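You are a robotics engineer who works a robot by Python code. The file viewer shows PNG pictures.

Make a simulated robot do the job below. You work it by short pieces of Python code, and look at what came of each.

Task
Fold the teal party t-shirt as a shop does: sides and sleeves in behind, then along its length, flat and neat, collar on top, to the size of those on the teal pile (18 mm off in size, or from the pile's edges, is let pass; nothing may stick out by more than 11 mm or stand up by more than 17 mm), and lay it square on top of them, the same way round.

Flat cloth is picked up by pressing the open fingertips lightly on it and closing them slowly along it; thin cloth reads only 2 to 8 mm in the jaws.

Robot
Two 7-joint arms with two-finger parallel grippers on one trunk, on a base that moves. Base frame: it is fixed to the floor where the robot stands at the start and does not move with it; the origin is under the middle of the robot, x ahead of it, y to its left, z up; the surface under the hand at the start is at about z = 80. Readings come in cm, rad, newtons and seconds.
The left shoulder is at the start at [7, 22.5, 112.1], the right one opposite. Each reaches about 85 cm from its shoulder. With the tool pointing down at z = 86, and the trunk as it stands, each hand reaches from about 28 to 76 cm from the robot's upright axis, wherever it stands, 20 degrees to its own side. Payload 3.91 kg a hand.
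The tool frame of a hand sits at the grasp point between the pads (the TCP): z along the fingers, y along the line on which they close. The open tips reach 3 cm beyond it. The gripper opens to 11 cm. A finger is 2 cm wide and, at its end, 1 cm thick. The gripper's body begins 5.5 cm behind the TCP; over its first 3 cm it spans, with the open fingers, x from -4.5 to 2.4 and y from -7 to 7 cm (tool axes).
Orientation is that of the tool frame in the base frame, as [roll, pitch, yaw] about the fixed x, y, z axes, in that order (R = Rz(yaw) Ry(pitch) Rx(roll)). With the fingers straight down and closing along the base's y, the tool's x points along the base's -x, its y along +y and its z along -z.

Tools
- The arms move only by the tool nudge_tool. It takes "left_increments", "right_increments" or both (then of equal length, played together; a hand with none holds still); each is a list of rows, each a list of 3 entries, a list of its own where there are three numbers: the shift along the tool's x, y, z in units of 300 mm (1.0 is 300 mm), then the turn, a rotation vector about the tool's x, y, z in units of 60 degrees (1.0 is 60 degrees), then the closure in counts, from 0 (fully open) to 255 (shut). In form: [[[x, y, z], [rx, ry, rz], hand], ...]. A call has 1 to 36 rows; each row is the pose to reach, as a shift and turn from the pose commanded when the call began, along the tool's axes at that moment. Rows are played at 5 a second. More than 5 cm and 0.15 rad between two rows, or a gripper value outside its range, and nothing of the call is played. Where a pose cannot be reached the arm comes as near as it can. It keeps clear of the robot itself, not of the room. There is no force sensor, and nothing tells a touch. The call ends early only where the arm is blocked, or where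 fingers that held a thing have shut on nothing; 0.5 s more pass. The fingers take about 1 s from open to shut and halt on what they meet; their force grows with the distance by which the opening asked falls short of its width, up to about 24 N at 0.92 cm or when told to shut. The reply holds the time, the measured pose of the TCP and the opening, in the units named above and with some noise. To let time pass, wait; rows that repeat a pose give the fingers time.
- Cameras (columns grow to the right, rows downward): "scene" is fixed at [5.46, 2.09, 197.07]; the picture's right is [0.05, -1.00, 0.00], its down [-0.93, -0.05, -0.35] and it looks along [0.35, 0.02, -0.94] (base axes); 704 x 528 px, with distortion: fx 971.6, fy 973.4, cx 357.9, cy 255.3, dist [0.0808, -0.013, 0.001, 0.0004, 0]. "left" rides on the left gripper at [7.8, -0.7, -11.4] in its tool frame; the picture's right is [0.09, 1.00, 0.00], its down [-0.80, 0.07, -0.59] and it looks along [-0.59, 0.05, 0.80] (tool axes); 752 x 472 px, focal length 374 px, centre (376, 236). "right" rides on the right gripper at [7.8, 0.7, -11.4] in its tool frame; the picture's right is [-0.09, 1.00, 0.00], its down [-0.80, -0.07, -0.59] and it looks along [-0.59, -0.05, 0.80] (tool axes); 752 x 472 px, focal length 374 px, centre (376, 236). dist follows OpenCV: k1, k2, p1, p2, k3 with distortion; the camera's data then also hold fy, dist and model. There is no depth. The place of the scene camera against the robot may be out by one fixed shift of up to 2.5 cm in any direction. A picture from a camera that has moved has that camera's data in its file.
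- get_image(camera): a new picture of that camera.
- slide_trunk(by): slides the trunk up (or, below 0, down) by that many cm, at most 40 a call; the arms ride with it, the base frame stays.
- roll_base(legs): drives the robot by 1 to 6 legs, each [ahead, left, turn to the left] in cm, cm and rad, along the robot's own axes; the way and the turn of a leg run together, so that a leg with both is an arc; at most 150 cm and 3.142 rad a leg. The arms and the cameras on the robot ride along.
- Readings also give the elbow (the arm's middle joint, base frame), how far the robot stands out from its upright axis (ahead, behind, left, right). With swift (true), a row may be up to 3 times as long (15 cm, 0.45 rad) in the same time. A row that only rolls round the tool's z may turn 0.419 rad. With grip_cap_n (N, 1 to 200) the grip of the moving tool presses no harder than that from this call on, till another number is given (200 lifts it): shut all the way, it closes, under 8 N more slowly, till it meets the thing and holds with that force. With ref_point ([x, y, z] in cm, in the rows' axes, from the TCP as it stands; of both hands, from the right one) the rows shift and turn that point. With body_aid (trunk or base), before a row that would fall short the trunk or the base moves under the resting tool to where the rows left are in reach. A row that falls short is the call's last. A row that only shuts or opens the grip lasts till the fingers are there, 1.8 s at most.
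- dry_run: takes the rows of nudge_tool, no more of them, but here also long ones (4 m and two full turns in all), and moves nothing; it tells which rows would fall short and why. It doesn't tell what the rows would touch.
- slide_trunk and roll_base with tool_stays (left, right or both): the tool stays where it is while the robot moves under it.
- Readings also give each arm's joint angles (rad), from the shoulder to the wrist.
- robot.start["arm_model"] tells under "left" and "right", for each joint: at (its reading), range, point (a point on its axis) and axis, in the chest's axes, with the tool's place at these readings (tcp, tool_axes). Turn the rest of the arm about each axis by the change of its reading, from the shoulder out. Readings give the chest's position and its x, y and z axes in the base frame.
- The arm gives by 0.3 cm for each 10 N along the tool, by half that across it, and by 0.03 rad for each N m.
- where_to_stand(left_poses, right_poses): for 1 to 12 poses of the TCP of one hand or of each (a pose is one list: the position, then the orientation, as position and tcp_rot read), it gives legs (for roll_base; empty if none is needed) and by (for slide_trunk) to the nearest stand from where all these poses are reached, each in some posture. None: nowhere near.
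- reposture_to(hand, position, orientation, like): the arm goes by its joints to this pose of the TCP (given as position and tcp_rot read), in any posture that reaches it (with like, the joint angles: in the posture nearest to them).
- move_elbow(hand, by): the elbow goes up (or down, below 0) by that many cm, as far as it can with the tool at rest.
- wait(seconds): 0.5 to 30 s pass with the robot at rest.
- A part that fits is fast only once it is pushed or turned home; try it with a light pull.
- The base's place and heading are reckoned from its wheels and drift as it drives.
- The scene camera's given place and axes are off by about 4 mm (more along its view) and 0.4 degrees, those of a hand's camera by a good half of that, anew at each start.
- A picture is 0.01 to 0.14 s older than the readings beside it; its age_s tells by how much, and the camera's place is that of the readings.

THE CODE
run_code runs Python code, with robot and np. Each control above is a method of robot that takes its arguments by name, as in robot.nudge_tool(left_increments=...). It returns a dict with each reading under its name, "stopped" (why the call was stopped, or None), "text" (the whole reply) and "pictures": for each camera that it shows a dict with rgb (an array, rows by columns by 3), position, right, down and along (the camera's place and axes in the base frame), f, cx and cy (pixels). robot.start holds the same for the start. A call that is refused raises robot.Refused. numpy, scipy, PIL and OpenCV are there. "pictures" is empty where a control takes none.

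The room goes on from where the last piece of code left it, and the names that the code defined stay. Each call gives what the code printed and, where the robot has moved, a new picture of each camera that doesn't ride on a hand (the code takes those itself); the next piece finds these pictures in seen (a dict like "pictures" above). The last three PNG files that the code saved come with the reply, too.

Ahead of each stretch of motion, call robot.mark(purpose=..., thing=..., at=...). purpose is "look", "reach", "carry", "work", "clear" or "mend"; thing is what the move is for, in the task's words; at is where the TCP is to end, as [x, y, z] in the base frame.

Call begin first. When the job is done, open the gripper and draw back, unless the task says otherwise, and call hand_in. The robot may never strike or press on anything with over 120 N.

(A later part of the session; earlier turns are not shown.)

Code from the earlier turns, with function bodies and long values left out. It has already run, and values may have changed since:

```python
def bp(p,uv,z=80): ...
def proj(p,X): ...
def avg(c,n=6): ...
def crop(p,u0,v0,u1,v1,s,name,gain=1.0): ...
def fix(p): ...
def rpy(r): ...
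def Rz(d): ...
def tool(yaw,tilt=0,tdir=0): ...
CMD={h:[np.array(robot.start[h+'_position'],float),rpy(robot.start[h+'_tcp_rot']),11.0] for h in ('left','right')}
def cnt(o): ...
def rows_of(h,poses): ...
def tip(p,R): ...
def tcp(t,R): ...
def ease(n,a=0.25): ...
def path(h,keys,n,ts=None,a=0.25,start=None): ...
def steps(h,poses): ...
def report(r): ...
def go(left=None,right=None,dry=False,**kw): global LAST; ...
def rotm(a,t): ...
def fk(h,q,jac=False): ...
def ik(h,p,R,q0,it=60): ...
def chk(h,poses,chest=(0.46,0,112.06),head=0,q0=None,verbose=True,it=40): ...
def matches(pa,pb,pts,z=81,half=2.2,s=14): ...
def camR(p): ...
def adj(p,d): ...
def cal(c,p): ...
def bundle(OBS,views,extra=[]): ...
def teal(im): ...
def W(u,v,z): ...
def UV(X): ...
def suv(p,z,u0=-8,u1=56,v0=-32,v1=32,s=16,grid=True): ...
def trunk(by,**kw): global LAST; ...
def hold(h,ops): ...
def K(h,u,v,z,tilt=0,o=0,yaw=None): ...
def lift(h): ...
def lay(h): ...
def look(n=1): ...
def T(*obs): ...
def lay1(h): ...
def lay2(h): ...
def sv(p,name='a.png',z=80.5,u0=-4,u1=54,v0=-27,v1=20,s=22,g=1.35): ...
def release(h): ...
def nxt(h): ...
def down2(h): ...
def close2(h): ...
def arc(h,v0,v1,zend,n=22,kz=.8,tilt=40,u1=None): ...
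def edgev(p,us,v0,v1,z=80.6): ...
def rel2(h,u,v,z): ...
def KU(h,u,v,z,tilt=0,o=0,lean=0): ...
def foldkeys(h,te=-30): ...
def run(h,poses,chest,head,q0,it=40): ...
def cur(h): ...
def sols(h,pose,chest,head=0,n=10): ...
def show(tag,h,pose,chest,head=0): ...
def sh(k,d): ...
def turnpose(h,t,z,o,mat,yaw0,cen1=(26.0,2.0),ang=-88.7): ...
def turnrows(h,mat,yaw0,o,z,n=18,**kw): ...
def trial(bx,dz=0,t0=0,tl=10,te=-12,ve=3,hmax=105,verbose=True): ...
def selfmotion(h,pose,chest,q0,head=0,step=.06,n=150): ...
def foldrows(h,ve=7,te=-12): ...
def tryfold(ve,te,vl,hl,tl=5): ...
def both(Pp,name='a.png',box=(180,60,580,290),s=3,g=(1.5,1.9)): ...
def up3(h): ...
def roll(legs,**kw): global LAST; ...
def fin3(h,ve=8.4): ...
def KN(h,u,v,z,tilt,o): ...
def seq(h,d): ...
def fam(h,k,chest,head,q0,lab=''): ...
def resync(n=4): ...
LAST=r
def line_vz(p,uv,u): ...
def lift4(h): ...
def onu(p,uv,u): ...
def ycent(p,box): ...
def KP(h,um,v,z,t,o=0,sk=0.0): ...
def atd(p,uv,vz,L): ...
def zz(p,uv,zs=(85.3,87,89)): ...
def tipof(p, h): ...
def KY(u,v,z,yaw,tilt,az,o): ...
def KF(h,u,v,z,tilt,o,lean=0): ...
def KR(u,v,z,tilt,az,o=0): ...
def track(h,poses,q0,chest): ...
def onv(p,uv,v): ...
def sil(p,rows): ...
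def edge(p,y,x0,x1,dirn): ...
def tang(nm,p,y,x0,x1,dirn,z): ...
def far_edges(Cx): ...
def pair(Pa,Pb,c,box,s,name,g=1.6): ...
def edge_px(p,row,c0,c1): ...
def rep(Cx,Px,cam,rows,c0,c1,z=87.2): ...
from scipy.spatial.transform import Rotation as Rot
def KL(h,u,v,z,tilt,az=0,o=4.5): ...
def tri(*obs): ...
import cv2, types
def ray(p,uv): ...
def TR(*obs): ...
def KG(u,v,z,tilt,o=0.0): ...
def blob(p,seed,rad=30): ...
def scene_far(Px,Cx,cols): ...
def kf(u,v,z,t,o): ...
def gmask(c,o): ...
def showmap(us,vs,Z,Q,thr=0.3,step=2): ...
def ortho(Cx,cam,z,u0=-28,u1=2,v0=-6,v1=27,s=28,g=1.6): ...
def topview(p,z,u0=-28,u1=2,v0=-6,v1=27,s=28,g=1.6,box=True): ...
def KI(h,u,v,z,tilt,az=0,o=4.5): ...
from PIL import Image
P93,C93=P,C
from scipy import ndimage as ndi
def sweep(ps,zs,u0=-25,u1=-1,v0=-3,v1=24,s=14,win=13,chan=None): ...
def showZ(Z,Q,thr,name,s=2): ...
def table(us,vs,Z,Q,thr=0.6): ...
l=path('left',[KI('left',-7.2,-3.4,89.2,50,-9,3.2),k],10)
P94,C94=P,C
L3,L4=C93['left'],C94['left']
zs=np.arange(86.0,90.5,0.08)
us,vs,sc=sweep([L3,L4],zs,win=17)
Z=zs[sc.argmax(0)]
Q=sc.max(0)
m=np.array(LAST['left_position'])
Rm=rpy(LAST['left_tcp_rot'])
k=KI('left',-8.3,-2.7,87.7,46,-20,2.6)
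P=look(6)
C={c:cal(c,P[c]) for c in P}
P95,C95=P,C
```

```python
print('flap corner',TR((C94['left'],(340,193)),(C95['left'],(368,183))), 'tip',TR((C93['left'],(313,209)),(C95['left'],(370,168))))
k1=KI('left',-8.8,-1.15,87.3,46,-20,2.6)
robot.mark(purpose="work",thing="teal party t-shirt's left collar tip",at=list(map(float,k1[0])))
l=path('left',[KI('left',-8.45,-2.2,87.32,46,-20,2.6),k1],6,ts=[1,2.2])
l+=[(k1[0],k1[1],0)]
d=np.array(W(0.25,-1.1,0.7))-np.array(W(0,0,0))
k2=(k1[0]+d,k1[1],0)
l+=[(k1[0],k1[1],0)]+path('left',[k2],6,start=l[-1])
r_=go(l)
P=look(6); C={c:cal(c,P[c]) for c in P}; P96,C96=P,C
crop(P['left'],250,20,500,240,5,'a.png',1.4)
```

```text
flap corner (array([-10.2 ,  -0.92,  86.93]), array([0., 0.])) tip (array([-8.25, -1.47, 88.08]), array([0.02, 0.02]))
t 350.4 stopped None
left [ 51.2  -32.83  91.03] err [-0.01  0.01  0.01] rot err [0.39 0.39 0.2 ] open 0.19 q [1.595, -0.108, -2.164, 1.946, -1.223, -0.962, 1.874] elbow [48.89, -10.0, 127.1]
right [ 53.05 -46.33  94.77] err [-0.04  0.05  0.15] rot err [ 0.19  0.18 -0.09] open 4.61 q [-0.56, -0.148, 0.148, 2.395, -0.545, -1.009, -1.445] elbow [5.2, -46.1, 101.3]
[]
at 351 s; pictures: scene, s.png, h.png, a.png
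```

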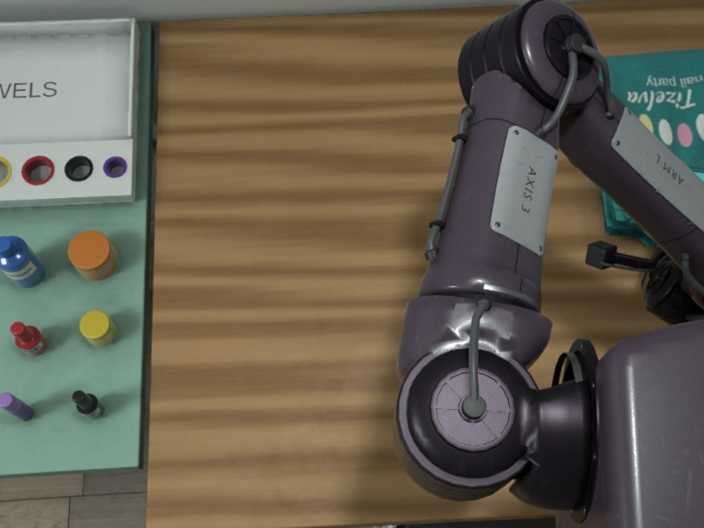

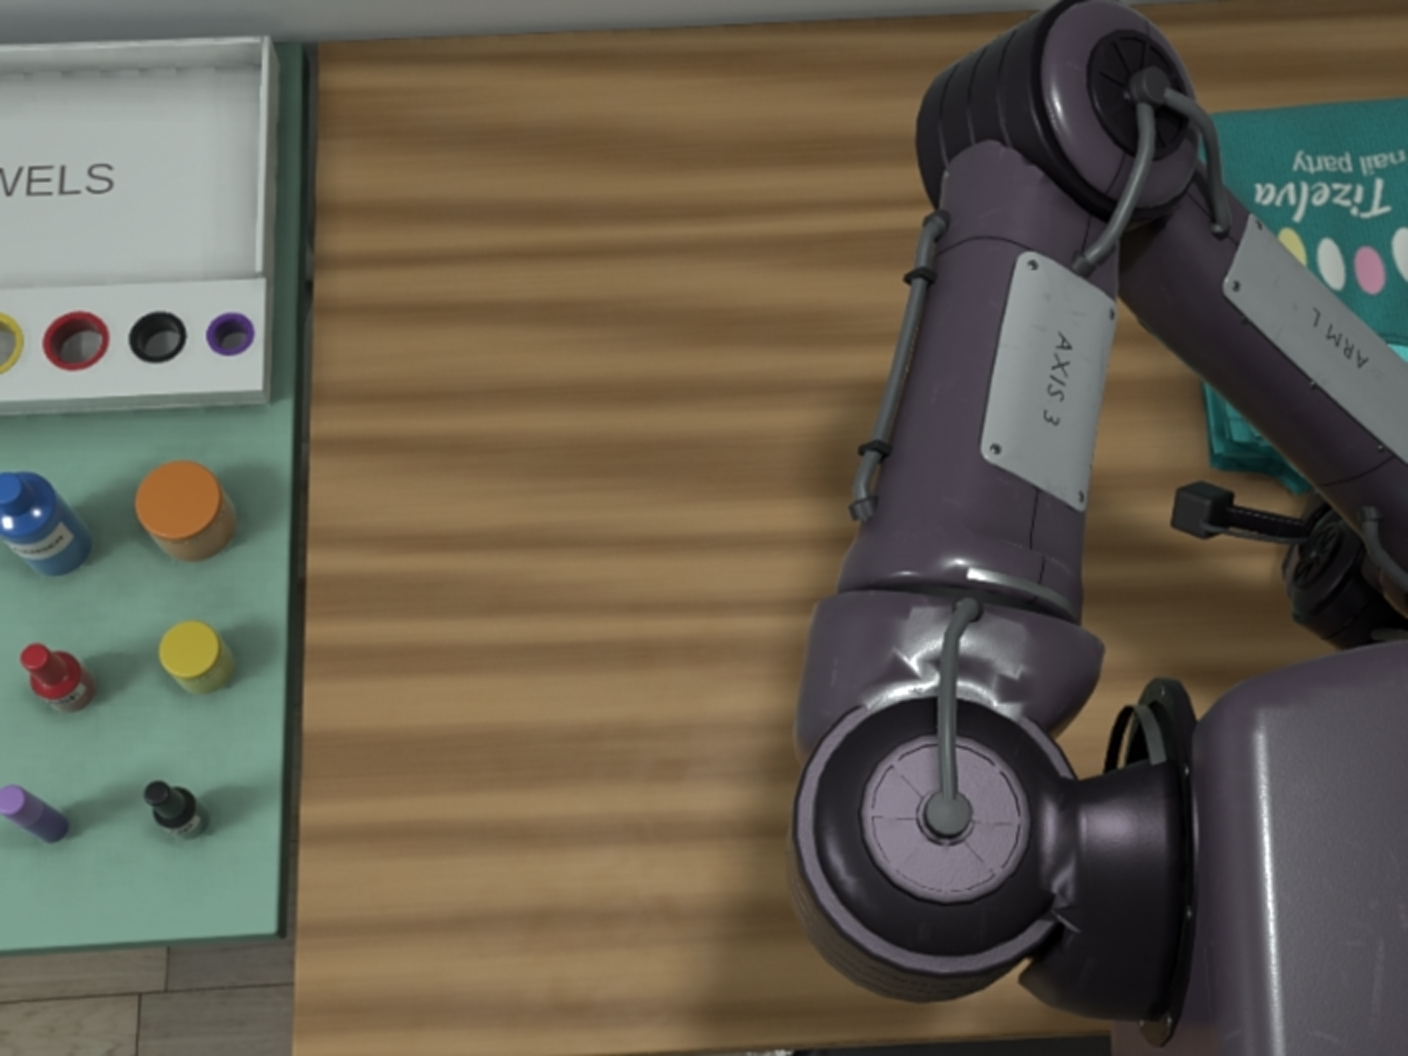

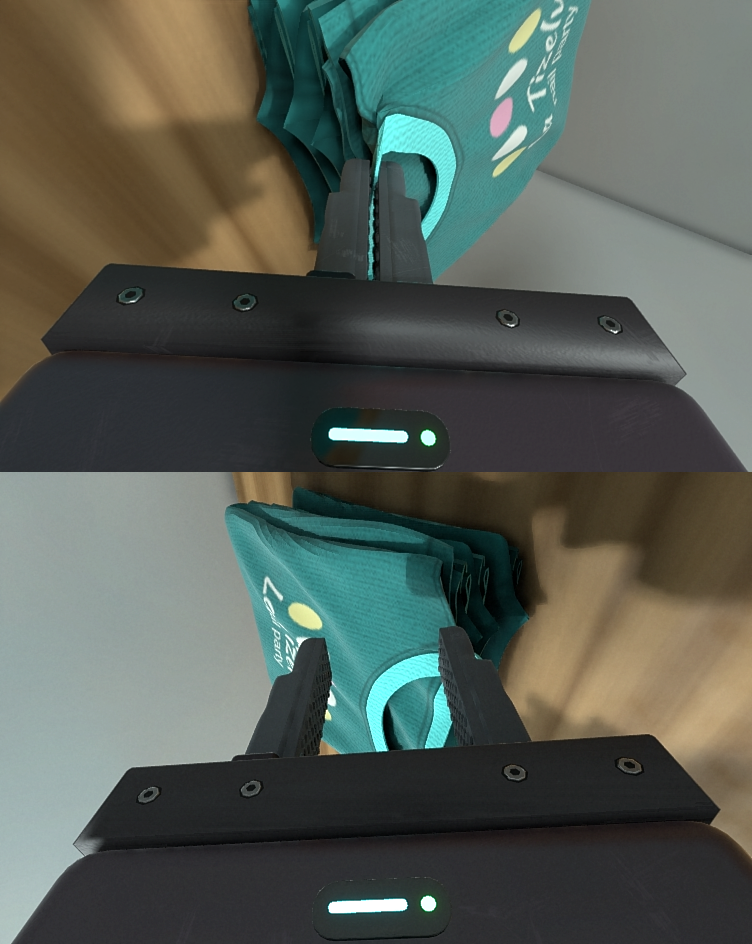

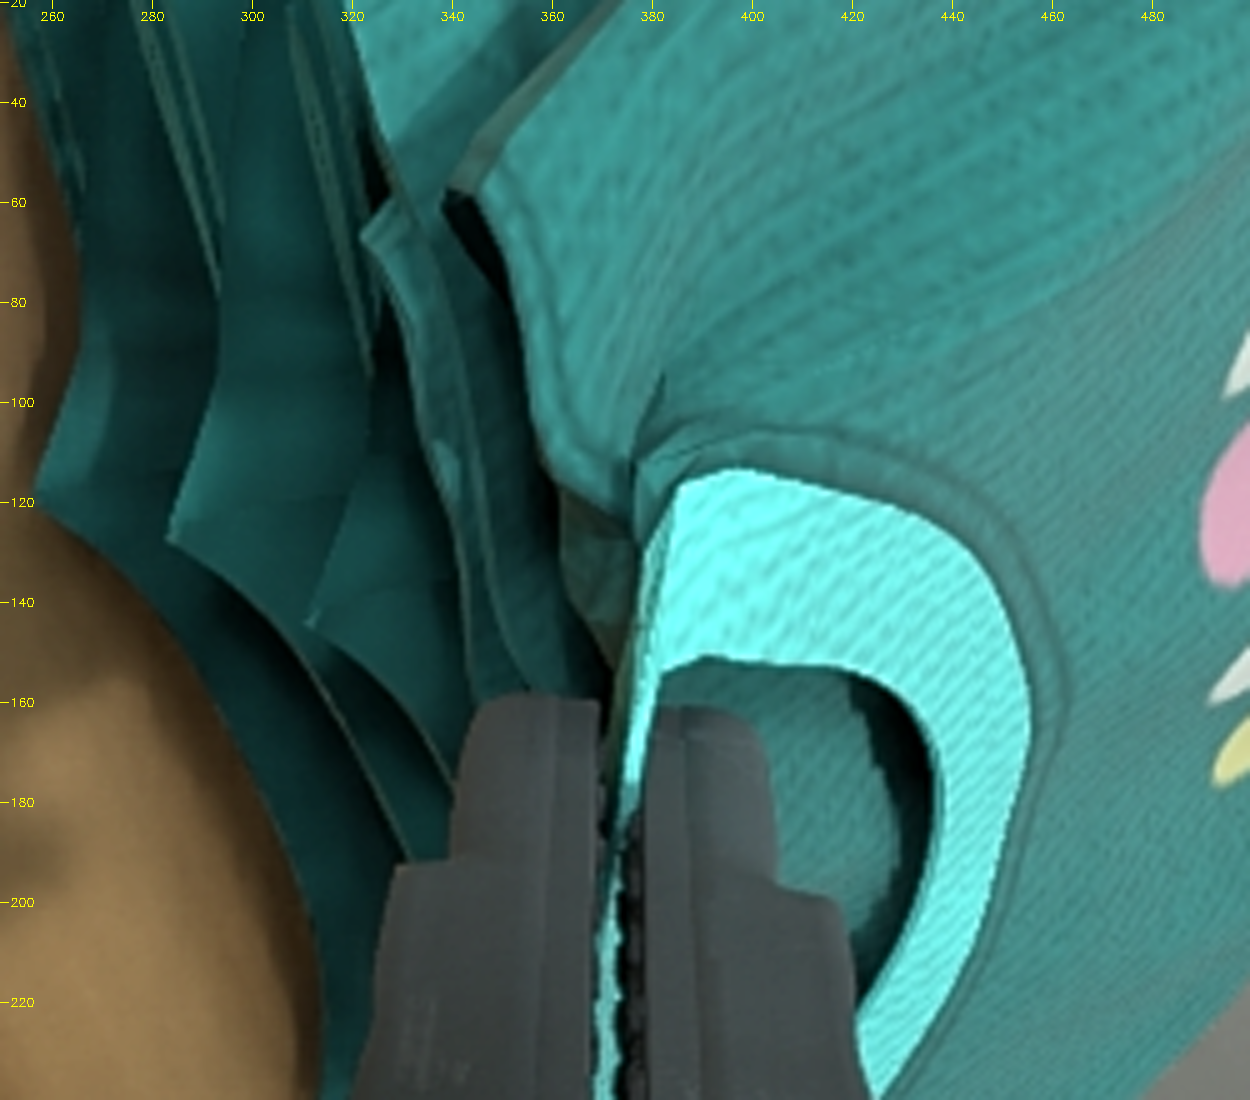

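```python
crop(P96['left'],330,70,420,180,9,'a.png',2.2)
crop(P95['left'],350,70,440,180,9,'b.png',2.2)
L=C96['left']
for n,uv in dict(sh=(338,58),bend=(360,114),kink=(376,124),kink2=(376,111),under=(363,140),bandcorner=(385,117),bandin=(381,155)).items(): print(n,zz(L,uv,(87.3,88,88.7,89.4)))
```

```text
sh [array([-4.1, -0.6, 87.3]), array([-3.7, -1.1, 88. ]), array([-3.4, -1.6, 88.7]), array([-3. , -2.2, 89.4])]
bend [array([-6.7, -0.1, 87.3]), array([-6.2, -0.7, 88. ]), array([-5.6, -1.2, 88.7]), array([-5.1, -1.8, 89.4])]
kink [array([-7.7,  0.6, 87.3]), array([-7.1,  0. , 88. ]), array([-6.5, -0.6, 88.7]), array([-5.9, -1.2, 89.4])]
kink2 [array([-7.1,  0.8, 87.3]), array([-6.5,  0.2, 88. ]), array([-6. , -0.4, 88.7]), array([-5.4, -1. , 89.4])]
under [array([-8. , -0.3, 87.3]), array([-7.4, -0.8, 88. ]), array([-6.7, -1.4, 88.7]), array([-6.1, -1.9, 89.4])]
bandcorner [array([-7.7,  1.2, 87.3]), array([-7.1,  0.6, 88. ]), array([-6.5, -0. , 88.7]), array([-5.9, -0.7, 89.4])]
bandin [array([-9.4,  0.6, 87.3]), array([-8.7, -0. , 88. ]), array([-8. , -0.6, 88.7]), array([-7.3, -1.2, 89.4])]
at 351 s; pictures: a.png, b.png
```

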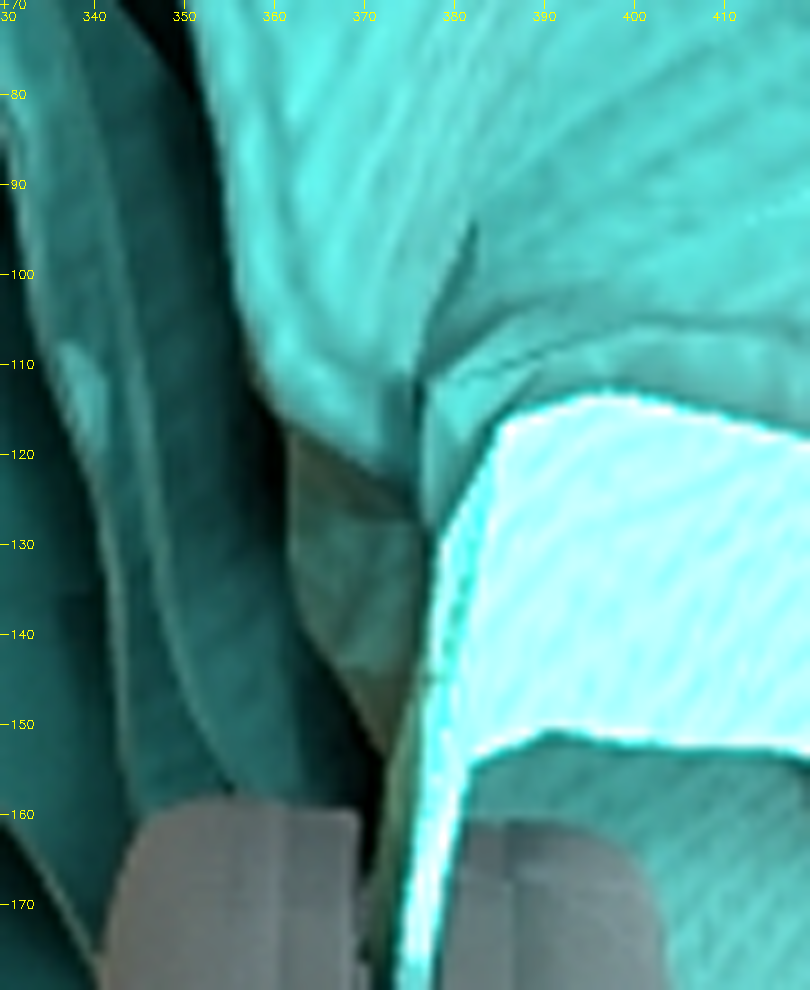

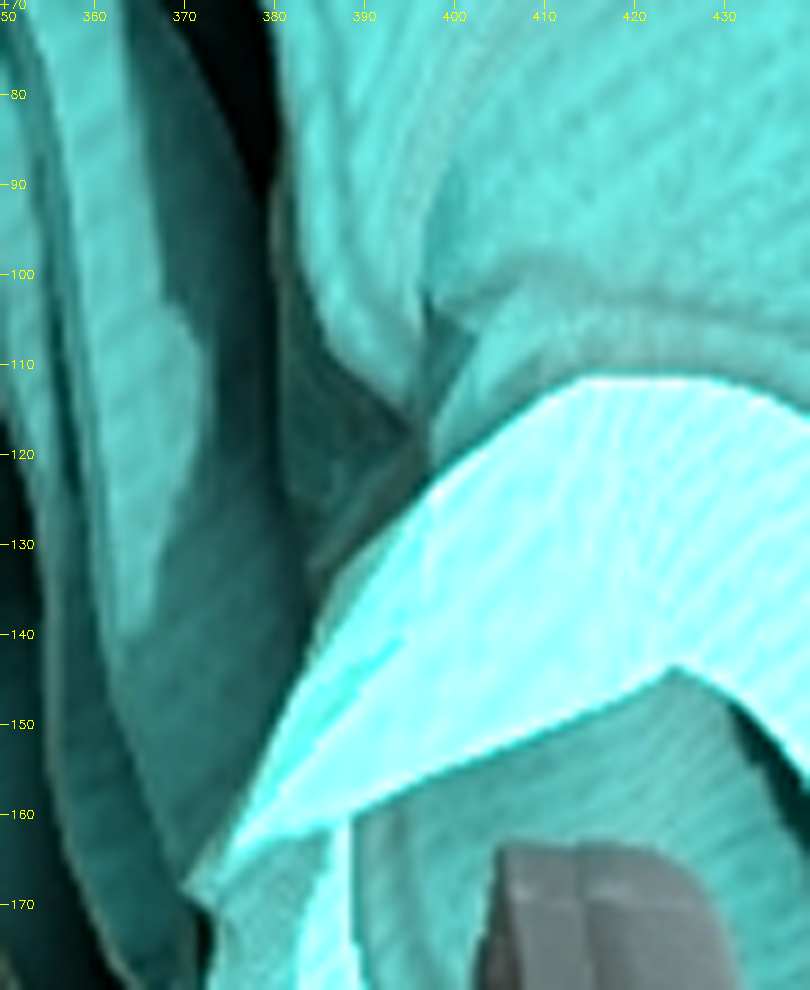

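```python
d=lambda u,v,z: np.array(W(u,v,z))-np.array(W(0,0,0))
k3=(k1[0]+d(0.15,-0.45,0.0),k1[1],0)
robot.mark(purpose="work",thing="teal party t-shirt's left collar tip",at=list(map(float,k3[0])))
la=path('left',[k3],4)
la+=[(k3[0],k3[1],2.6)]
kl=K('left',-3.5,1,95.5,30,11); kr=K('right',-22.3,1,95.5,42,11)
lb=path('left',[(k3[0]+d(0.6,-1.7,0.05),k3[1],2.6),KI('left',-6.3,-4.0,89.8,42,-17,2.8),kl],16,ts=[1.2,2.2,4.5],start=la[-1])
rb=path('right',[kr],16)
go(la+lb,[tuple(CMD['right'])]*len(la)+rb,dry=True)
for q in lb: 
    print(min((q[0]+q[1].apply([0,s*(q[2]/2+1),3]))[2] for s in (-1,1)).round(1),end=' ')
```

```text
left max step [1.34 0.06]
right max step [0.29 0.01]
every row is in reach
86.6 86.6 86.6 86.6 86.6 87.1 88.2 89.2 89.6 90.1 90.6 91.1 91.5 91.9 92.1 92.3
at 351 s; pictures: scene
```

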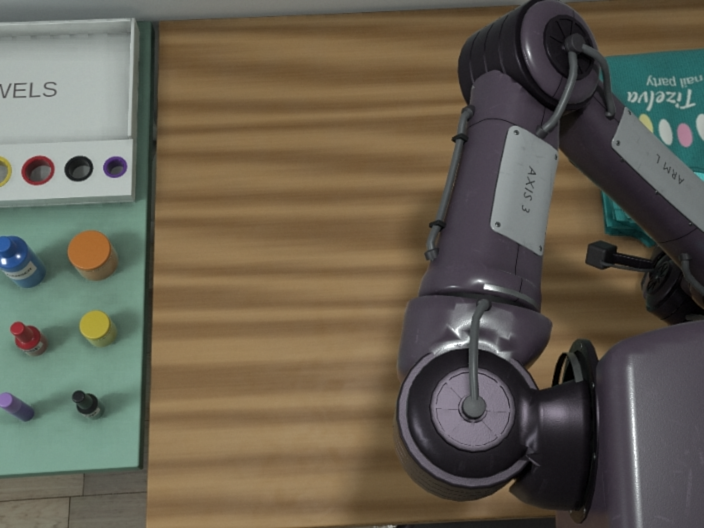

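```python
go(la)
robot.mark(purpose="clear",thing="teal party t-shirt",at=list(map(float,kl[0])))
go(lb,rb)
P=look(8); C={c:cal(c,P[c]) for c in P}; P97,C97=P,C
a=topview(C['left'],88,v0=-6,v1=26,s=24); b=topview(C['right'],88,v0=-6,v1=26,s=24,g=1.9)
Image.fromarray(np.hstack([a,b])).save('b.png')
crop(P['left'],200,30,580,290,3,'a.png',1.6)
```

```text
t 352.0 stopped None
left [ 51.88 -32.86  90.32] err [0.02 0.01 0.  ] rot err [0.39 0.39 0.26] open 2.59 q [1.595, -0.105, -2.187, 1.922, -1.164, -0.96, 1.824] elbow [48.9, -9.9, 127.1]
right [ 53.05 -46.33  94.77] err [-0.04  0.05  0.15] rot err [ 0.19  0.18 -0.09] open 4.61 q [-0.56, -0.148, 0.148, 2.395, -0.545, -1.009, -1.445] elbow [5.2, -46.1, 101.3]
[]
t 356.2 stopped None
left [ 53.67 -27.94  98.15] err [0.01 0.01 0.05] rot err [0.38 0.27 0.19] open 10.78 q [1.927, 0.01, -2.049, 2.016, -1.253, -0.328, 2.082] elbow [47.6, -6.6, 137.0]
right [ 55.01 -46.7   97.88] err [-0.02  0.    0.15] rot err [ 0.18 -0.07  0.06] open 10.99 q [-0.428, 0.068, -0.045, 2.424, -0.168, -1.25, -1.401] elbow [8.7, -52.2, 99.3]
[]
at 356 s; pictures: scene, h.png, b.png, a.png
```

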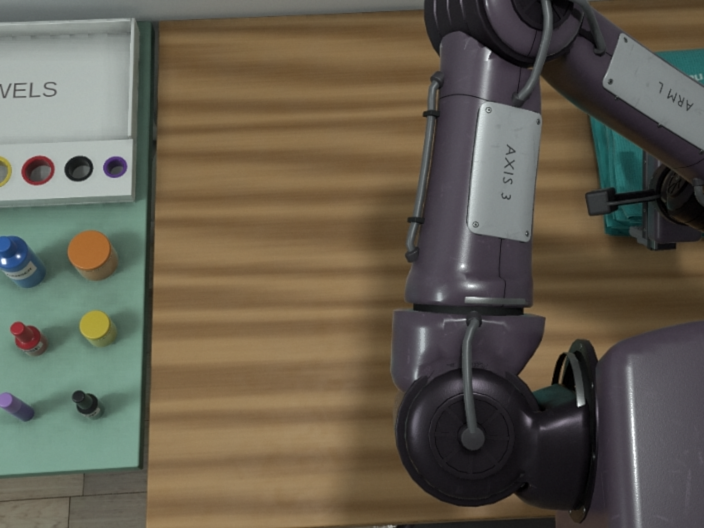

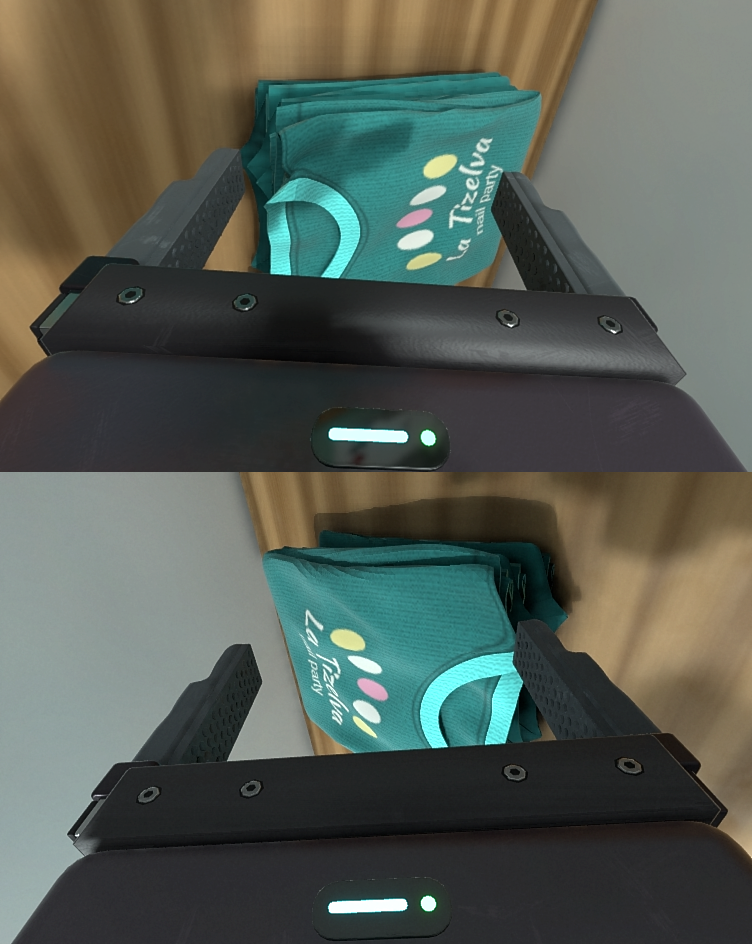

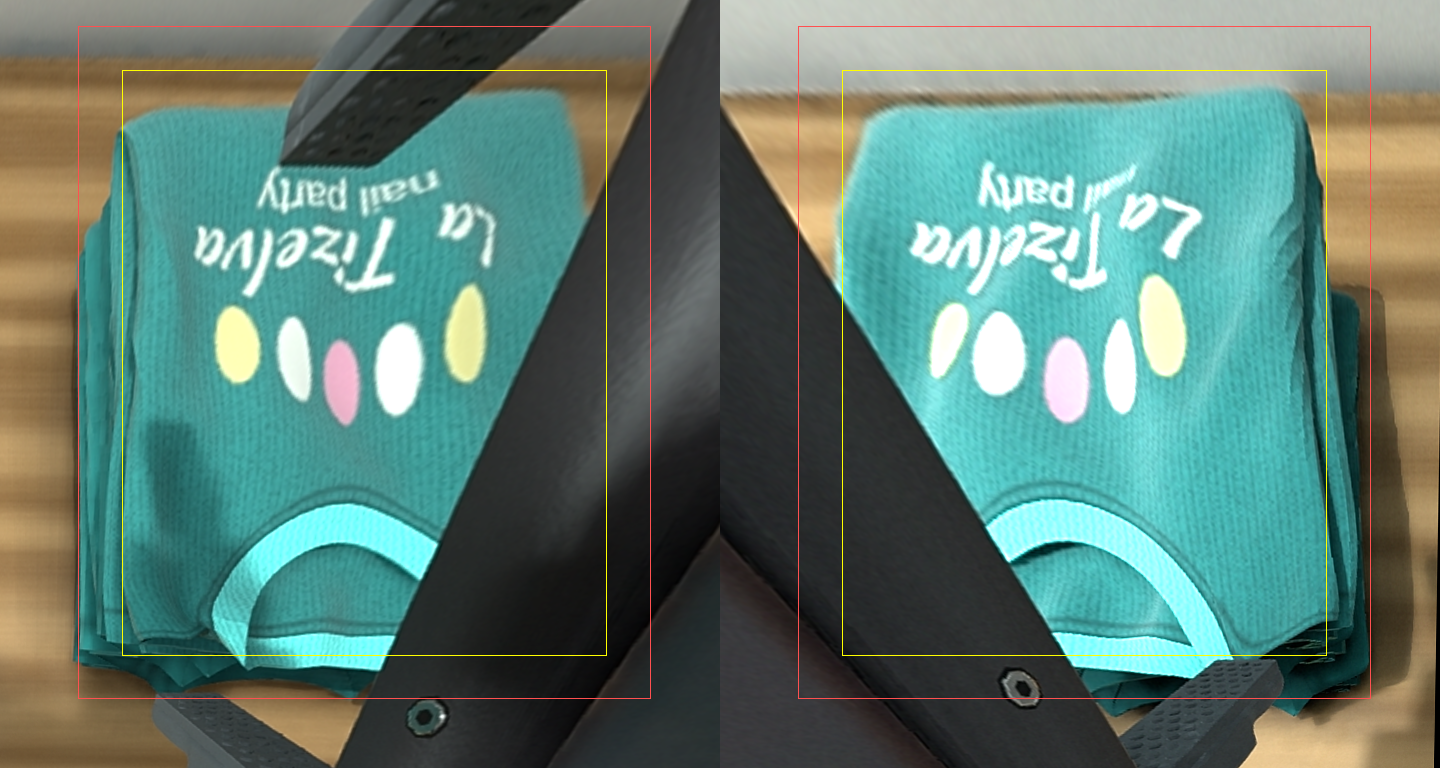

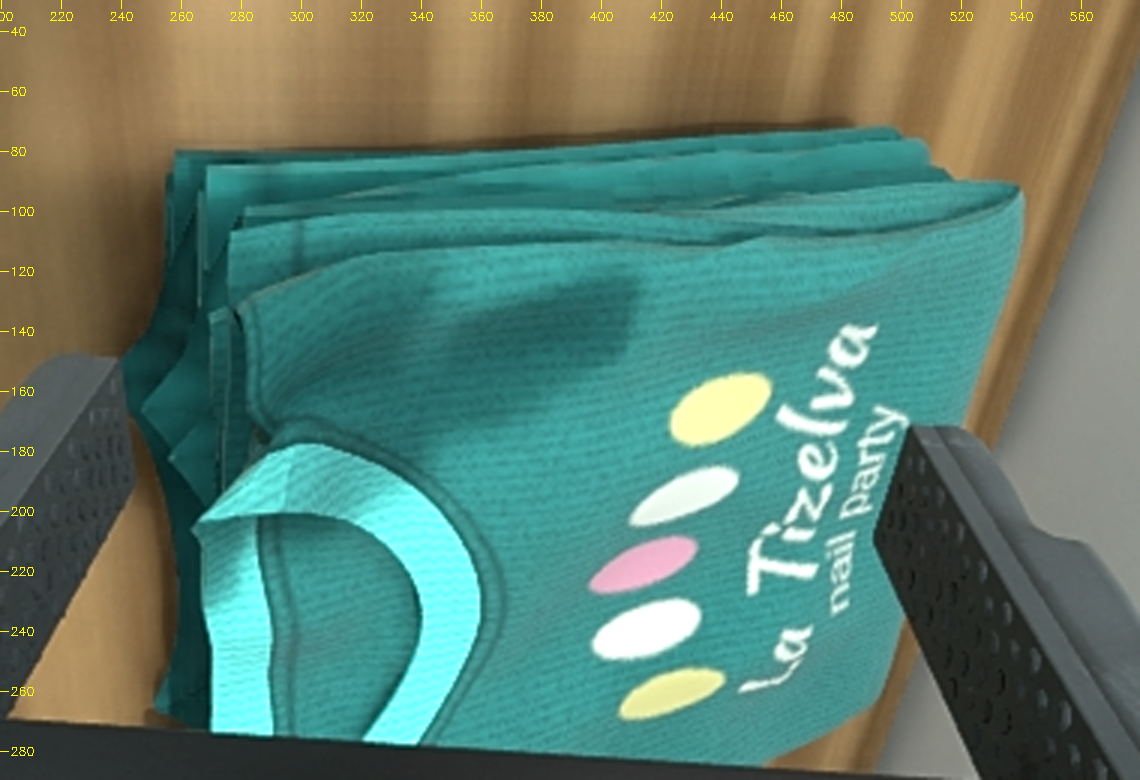

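```python
L,Rr=C97['left'],C97['right']
def tv2px(p,x,y,z=88,u1=2,v1=26,s=24):
    X=np.array(W(u1-x/s,v1-y/s,z)); D=X-p['position']; a=D@p['along']
    return (p['cx']+p['f']*(D@p['right'])/a, p['cy']+p.get('fy',p['f'])*(D@p['down'])/a)
a=topview(L,88,u0=-22,u1=-4,v0=9,v1=21,s=60,box=False,g=1.3); b=topview(Rr,88,u0=-22,u1=-4,v0=9,v1=21,s=60,g=1.4,box=False)
for im in (a,b):
    for u in range(-21,-4): cv2.putText(im,str(u),(int((-4-u)*60)-14,14),0,.45,(255,255,0),1); cv2.line(im,(int((-4-u)*60),16),(int((-4-u)*60),26),(255,255,0),1)
Image.fromarray(np.vstack([a,b])).save('a.png')
# row-wise matching of print edges along epipolar planes
def edges_scan(v):
    pl,pr=np.array(L['position']),np.array(Rr['position'])
    X0=np.array(W(-13,v,88.2)); e=(pr-pl)/np.linalg.norm(pr-pl); n=np.cross(e,X0-pl); 
    dirh=np.cross(n,[0,0,1]); dirh/=np.linalg.norm(dirh); 
    if dirh@e<0: dirh=-dirh
    ts=np.arange(-9,9,0.02); Xs=X0+ts[:,None]*dirh; res=[]
    for p in (L,Rr):
        D=Xs-p['position']; a=D@p['along']; x=p['cx']+p['f']*(D@p['right'])/a; y=p['cy']+p.get('fy',p['f'])*(D@p['down'])/a
        r=ndi.map_coordinates(p['rgb'][...,0].astype(float),[y,x],order=1); m=r>110
        idx=np.nonzero(m[1:]!=m[:-1])[0]; res.append([(x[i],y[i]) for i in idx])
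    if len(res[0])==len(res[1]):
        return [TR((L,a),(Rr,b))[0] for a,b in zip(*res)]
    return len(res[0]),len(res[1])
for v in np.arange(9.5,19,0.25):
    e=edges_scan(v)
    print(v, e if isinstance(e,tuple) else ' '.join('(%.1f,%.1f,%.1f)'%tuple(x) for x in e))
```

```text
9.5 (-7.2,10.0,88.3) (-7.9,9.7,88.6) (-9.5,9.5,88.6) (-10.7,9.6,88.3) (-11.5,9.9,88.0) (-13.1,9.9,87.8) (-13.9,9.8,87.8) (-15.2,9.4,88.0)
9.75 (-7.1,10.4,88.2) (-8.2,9.9,88.6) (-9.4,9.8,88.6) (-10.8,9.9,88.2) (-11.5,10.1,88.0) (-13.2,10.1,87.8) (-13.9,10.1,87.8) (-15.3,9.7,88.0)
10.0 (-7.0,10.7,88.2) (-8.3,10.1,88.6) (-9.3,10.0,88.6) (-10.8,10.2,88.2) (-11.5,10.4,88.0) (-13.1,10.4,87.8) (-13.9,10.3,87.8) (-15.4,9.9,88.1)
10.25 (-7.0,11.0,88.1) (-8.4,10.4,88.6) (-9.2,10.3,88.6) (-10.8,10.6,88.1) (-11.5,10.7,88.0) (-13.1,10.7,87.8) (-13.8,10.6,87.8) (-15.4,10.1,88.1)
10.5 (10, 8)
10.75 (-6.9,11.5,88.1) (-8.5,11.0,88.5) (-9.2,10.9,88.5) (-10.8,11.1,88.1) (-11.6,11.2,88.0) (-13.0,11.2,87.8) (-13.8,11.0,87.8) (-15.4,10.5,88.2) (-16.4,10.2,88.4) (-17.3,10.0,88.5)
11.0 (-6.9,11.8,88.1) (-8.6,11.3,88.4) (-9.2,11.1,88.5) (-10.8,11.3,88.1) (-11.7,11.4,87.9) (-12.9,11.5,87.8) (-13.9,11.3,87.8) (-15.4,10.8,88.2) (-16.3,10.4,88.4) (-17.4,10.2,88.5)
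11.25 (-7.0,12.1,88.0) (-8.5,11.6,88.3) (-9.3,11.4,88.5) (-10.7,11.6,88.1) (-11.9,11.6,87.9) (-12.8,11.7,87.7) (-13.9,11.5,87.8) (-15.4,11.0,88.2) (-16.2,10.6,88.4) (-17.5,10.5,88.4)
11.5 (8, 10)
11.75 (-7.1,12.6,88.0) (-8.4,12.3,88.1) (-9.4,11.9,88.4) (-10.6,12.1,88.1) (-14.1,12.0,87.9) (-15.3,11.5,88.2) (-16.0,11.1,88.5) (-17.6,11.0,88.4)
12.0 (-7.2,12.9,88.0) (-8.3,12.7,88.0) (-9.6,12.2,88.4) (-10.4,12.3,88.2) (-14.2,12.2,87.9) (-15.2,11.8,88.2) (-16.0,11.3,88.5) (-17.7,11.2,88.4)
12.25 (6, 8)
12.5 (2, 6)
12.75 (-16.0,11.9,88.6) (-17.6,11.9,88.5)
13.0 (-8.3,14.1,87.8) (-8.6,13.8,88.0) (-16.0,12.1,88.7) (-17.6,12.1,88.5)
13.25 (-8.3,14.1,87.9) (-8.7,14.1,87.9) (-16.1,12.3,88.7) (-17.6,12.3,88.5)
13.5 (-8.5,14.4,87.9) (-8.9,14.3,87.9) (-16.1,12.5,88.8) (-17.5,12.6,88.5)
13.75 (-8.6,14.6,87.9) (-9.0,14.6,87.9) (-12.6,14.3,87.7) (-13.1,13.9,88.0) (-16.2,12.7,88.8) (-17.4,12.8,88.6)
14.0 (12, 8)
14.25 (18, 14)
14.5 (14, 20)
14.75 (18, 16)
15.0 (20, 18)
15.25 (-6.3,16.3,88.0) (-6.7,16.5,87.8) (-6.9,16.4,87.9) (-7.4,16.4,87.8) (-8.1,16.2,87.9) (-8.6,16.3,87.8) (-9.1,16.2,87.8) (-9.5,16.1,87.8) (-10.1,15.8,88.0) (-10.7,15.7,88.1) (-11.1,15.4,88.3) (-11.4,15.5,88.2) (-12.4,15.5,88.0) (-12.8,15.6,87.9) (-13.5,15.3,88.1) (-13.8,15.3,88.1)
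15.5 (16, 18)
15.75 (-9.8,15.9,88.4) (-10.2,15.6,88.6) (-10.7,15.7,88.5) (-11.1,15.8,88.4) (-11.7,16.1,88.1) (-12.1,16.1,88.1) (-12.5,16.1,88.0) (-12.9,16.1,88.0) (-13.6,15.8,88.1) (-13.9,15.6,88.2) (-17.1,14.4,88.9) (-17.6,14.5,88.7)
16.0 (8, 10)
16.25 (-13.6,16.2,88.2) (-14.0,16.0,88.3) (-17.3,14.9,88.8) (-17.7,15.0,88.7)
16.5 (10, 8)
16.75 (14, 10)
17.0 (20, 14)
17.25 (22, 24)
17.5 (26, 24)
17.75 (20, 26)
18.0 (6, 10)
18.25 (4, 8)
18.5 (4, 2)
18.75 (-15.5,18.2,88.4) (-15.6,18.0,88.5)
at 356 s; pictures: a.png
```

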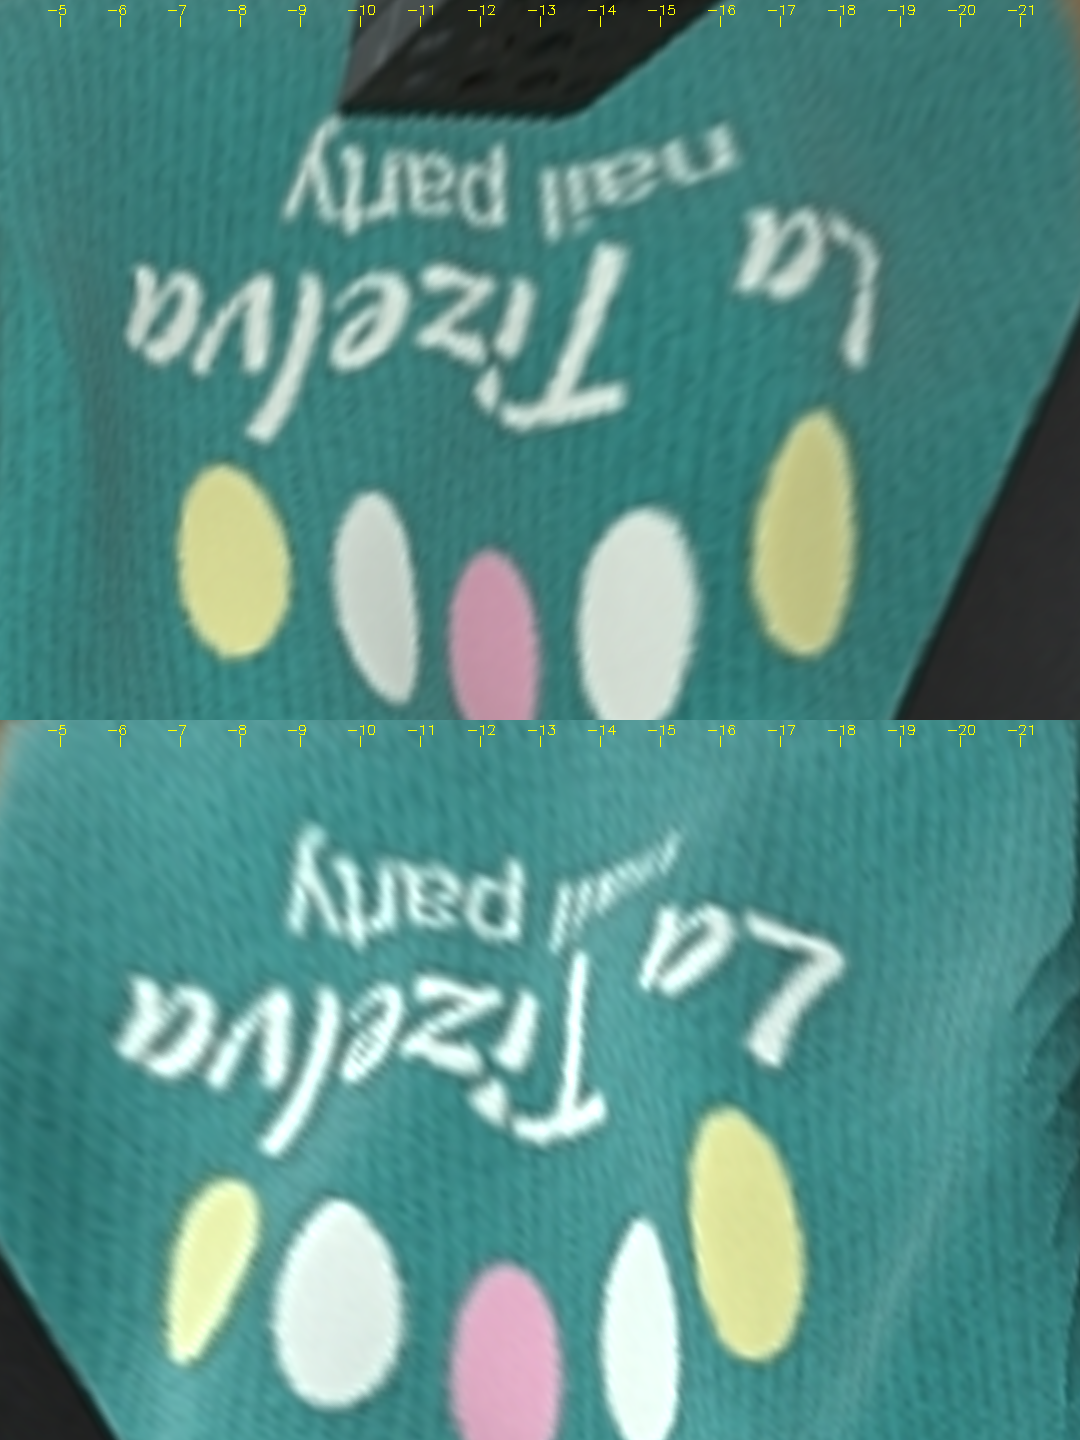

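```python
kl=K('left',-4.2,6.0,94.3,31,11); kr=K('right',-21.6,6.5,94.8,43,11)
robot.mark(purpose="reach",thing="ridges on the teal party t-shirt",at=list(map(float,KL('left',-5.0,10,87.3,32)[0])))
l=path('left',[kl],6); r=path('right',[kr],6)
rr=go(l,r,dry=True)
if 'every row' in rr['text']:
    go(l,r)
    P=look(8); C={c:cal(c,P[c]) for c in P}; P98,C98=P,C
    out=[]
    for c in ('left','right'):
        us,vs,sc=sweep([C97[c],C98[c]],zs,win=17)
        Z=zs[sc.argmax(0)]; Q=sc.max(0); table(us,vs,Z,Q,0.55)
        showZ(Z,Q,0.5,'/tmp/z.png',2); out.append(np.array(Image.open('/tmp/z.png')))
    Image.fromarray(np.hstack(out)).save('a.png')
```

```text
left max step [1.09 0.  ]
right max step [1.17 0.  ]
every row is in reach
t 357.9 stopped None
left [ 58.69 -28.07  96.88] err [0.03 0.08 0.01] rot err [0.48 0.36 0.2 ] open 10.78 q [1.887, 0.031, -2.101, 1.862, -1.171, -0.344, 1.909] elbow [48.0, -5.9, 135.8]
right [ 60.39 -45.41  97.16] err [-0.    0.05  0.17] rot err [0.27 0.14 0.06] open 10.99 q [-0.23, 0.119, -0.115, 2.253, -0.127, -1.255, -1.358] elbow [14.4, -53.5, 97.9]
[]
      -3   -4   -5   -6   -7   -8   -9  -10  -11  -12  -13  -14  -15  -16  -17  -18  -19  -20  -21  -22  -23
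 22 87.2 86.0 86.0   .    .    .    .    .    .    .    .    .    .    .    .    .    .    .    .    .    . 
 21 87.6 87.6 86.2 87.8 87.7   .    .    .    .    .    .    .    .    .    .    .    .    .    .    .    . 
 20 87.8 87.7 88.2 88.2 88.2 88.2 87.1   .    .    .    .  86.4 86.0   .  87.5 88.2 88.1   .    .    .    . 
 19 88.2 87.9 88.5 88.5 88.4 88.1 87.7 87.3 87.2   .  87.3 86.9 87.8 88.2 88.1 88.4   .    .    .    .    . 
 18 86.0 86.7 88.6 88.3 88.2 88.1 88.0 87.9 87.8 87.8 87.7 87.9 88.4 88.6 88.6 88.4   .    .    .    .    . 
 17 86.4 87.2 88.5 88.2 88.2 88.1 88.1 88.1 88.2 88.1 88.1 88.3 88.6 88.9 88.9 88.5 87.8 87.0   .    .    . 
 16 87.3 87.8 88.4 88.2 88.1 87.9 87.9 88.1 88.2 88.2 88.0 88.2 88.8 88.9 88.8 88.4 87.7   .    .    .    . 
 15 87.3 88.7 88.4 88.2 88.0 87.9 87.8 88.1 88.2 88.2 88.0 88.1 89.0 89.0 88.7 88.3   .    .    .    .    . 
 14 87.7 88.9 88.7 88.4 88.1 88.0 87.9 88.2 88.2 88.1 88.0 88.2 88.2 89.0 88.8   .    .    .    .    .    . 
 13 87.7 87.7 86.2   .  88.2 88.1 88.1 88.4 88.3 88.1 88.0 88.1 88.2 88.4 87.0 86.0   .    .    .    .    . 
 12 87.4 87.5 86.0 88.2 88.2 88.2 88.3 88.4 88.2 87.9 87.9 87.8 88.2 87.7 86.6 86.0   .    .    .    .    . 
 11 88.2 87.9 86.1 88.5 88.2 88.6 88.5 88.4 88.0 87.9 87.8 87.6 87.7 87.3 86.7   .    .    .    .    .    . 
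 10 88.9 87.9 86.1 88.7 88.5 88.6 88.7 88.6 88.3 88.0 87.7 87.8 87.8 87.4   .    .    .    .    .    .    . 
  9 88.5 86.1 86.0 88.9 88.6 88.6 88.9 88.6 88.6 88.2 87.9 87.9 87.8   .    .    .    .    .    .    .    . 
  8 86.4 86.1 86.0 88.6 88.7 88.6 89.0 88.7 88.4 88.1 87.9 87.8   .    .    .    .    .    .    .    .    . 
  7 87.4 86.1 88.3 86.3 88.7 88.6 88.8 88.9 88.6 88.2 88.1   .    .    .    .    .    .    .    .    .    . 
  6 87.6 86.0 88.4 88.2 88.5 88.6 88.6 88.6 88.4 88.3 88.1   .    .    .    .    .    .    .    .    .    . 
  5 88.1 86.0 88.5 88.1 88.3 88.2 88.2 88.3 88.3 88.2 88.1   .    .    .    .    .    .    .    .    .    . 
  4 88.2 86.0 88.6 88.0 88.2 88.1 88.2 88.2 88.2 88.0 87.7   .    .    .    .    .    .    .    .  88.7   . 
  3 88.3 86.5   .  88.0 88.2 88.0 88.0 87.8 87.9 87.9 87.7   .    .    .    .    .    .    .    .    .    . 
  2 88.5 86.9   .    .  88.3 88.2 88.0 87.8 87.8   .    .    .    .    .    .    .    .    .    .    .    . 
  1 86.7 87.0   .    .    .    .  88.2 87.9 87.5   .    .    .    .    .    .    .    .    .    .    .    . 
  0 86.6 86.4   .    .    .    .    .    .    .    .    .    .    .    .    .    .    .    .    .    .    . 
 -1   .    .    .    .    .    .    .    .    .    .    .    .    .    .    .    .    .    .    .    .    . 
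 -2   .    .    .    .    .    .    .    .    .    .    .    .    .    .    .    .    .    .    .    .    . 
      -3   -4   -5   -6   -7   -8   -9  -10  -11  -12  -13  -14  -15  -16  -17  -18  -19  -20  -21  -22  -23
 22 86.9 87.2   .  86.0   .    .    .    .    .    .    .  87.1   .    .    .    .    .  86.0 86.2 86.2 86.5
 21 87.1 87.5 87.8 86.2 86.7 87.3   .    .  87.4 87.4 87.5 87.5 87.5   .  87.6 87.7 87.8 87.8 86.7 86.9 87.0
 20   .  87.8 88.1   .  87.0 87.7 87.8 87.8 87.8 87.5 87.5 87.7 87.8 87.9 88.0 88.0 87.9 87.8 87.8 87.6 87.8
 19   .    .  88.2   .  87.2 87.8 87.9 88.0 87.8 87.6 87.6 87.8 88.0 88.2 88.2 88.0 87.9 87.9 87.9 88.3 86.5
 18   .    .  87.4 87.8 87.7 87.8 87.9 88.0 87.8 87.7 87.7 87.9 88.2 88.4 88.4 88.2 88.0 87.9 88.1 88.8 89.1
 17   .    .  87.3 87.9 87.8 87.6 87.7 87.8 87.8 87.8 87.7 88.0 88.4 88.6 88.5 88.3 88.2 88.0 88.2 86.0 89.7
 16   .    .    .  87.6 87.4 87.3 87.4 87.7 87.8 87.8 87.6 88.1 88.6 88.6 88.4 88.2 88.2 88.2 88.5 86.0 86.0
 15   .    .    .  87.8 87.5 87.4 87.5 87.8 87.9 87.8 87.7 87.8 88.6 88.7 88.6 88.4 88.4 88.4 88.6 86.5 86.3
 14   .    .    .  86.0 87.4 87.7 87.8 87.9 87.9 87.8 87.7 87.8 88.1 88.6 88.6 88.6 88.5 88.6 88.6 87.1 87.0
 13   .    .    .    .  86.4 87.6 87.9 88.1 88.2 87.7 87.6 87.8 87.9 88.6 88.6 88.6 88.5 88.6 88.7 86.2 87.0
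 12   .    .    .    .    .  87.4 87.8 88.2 88.2 87.7 87.8 87.6 88.0 88.3 88.6 88.7 88.6 88.8 88.9 86.9 87.3
 11   .    .    .    .    .    .    .  87.9 87.8 87.7 87.9 87.7 88.1 88.5 88.3 88.2 88.5 88.8 86.0 87.8 87.8
 10   .    .    .    .    .    .    .  88.0 88.0 87.9 87.7 87.9 87.8 88.5 88.3 88.3 88.6 88.8 86.0 86.2 87.6
  9   .    .    .    .    .    .  88.7 89.0 88.0 88.1 87.7 87.8 87.7 88.0 88.4 88.5 88.7 88.8 86.0 87.0 87.4
  8   .    .    .    .    .    .    .  89.4 89.9 87.9 87.8 87.8 87.8 88.1 88.5 88.6 88.8 88.6 88.6 87.4 87.8
  7   .    .    .    .    .    .    .    .    .    .  88.0 87.8 87.8 88.2 88.6 88.7 88.7 88.6 88.6 88.4 88.2
  6   .    .    .    .    .    .    .    .    .    .  88.1 88.0 87.9 88.2 88.6 88.7 88.6 88.5 88.5 88.4 88.6
  5   .    .    .    .    .    .    .    .    .    .  88.0 87.9 87.9 88.1 88.5 88.6 88.6 88.5 88.4 86.0 88.7
  4   .    .    .    .    .    .    .    .    .    .    .  87.8 88.0 88.1 88.2   .    .    .    .  86.0 87.9
  3   .    .    .    .    .    .    .    .    .    .    .  87.8 87.9 88.2 88.3   .    .    .    .  86.2 87.9
  2   .    .    .    .    .    .    .    .    .    .    .    .  87.9   .    .    .    .    .    .  87.7 88.2
  1   .    .    .    .    .    .    .    .    .    .    .    .    .    .    .    .    .    .  87.8 88.2 88.2
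  0   .    .    .    .    .    .    .    .    .    .    .    .    .    .    .    .    .    .  87.9 88.2 88.2
 -1   .    .    .    .    .    .    .    .    .    .    .    .    .    .    .    .    .    .    .    .    . 
 -2   .    .    .    .    .    .    .    .    .    .    .    .    .    .    .    .    .    .    .    .    .
at 358 s; pictures: scene, h.png, z.png, a.png
```

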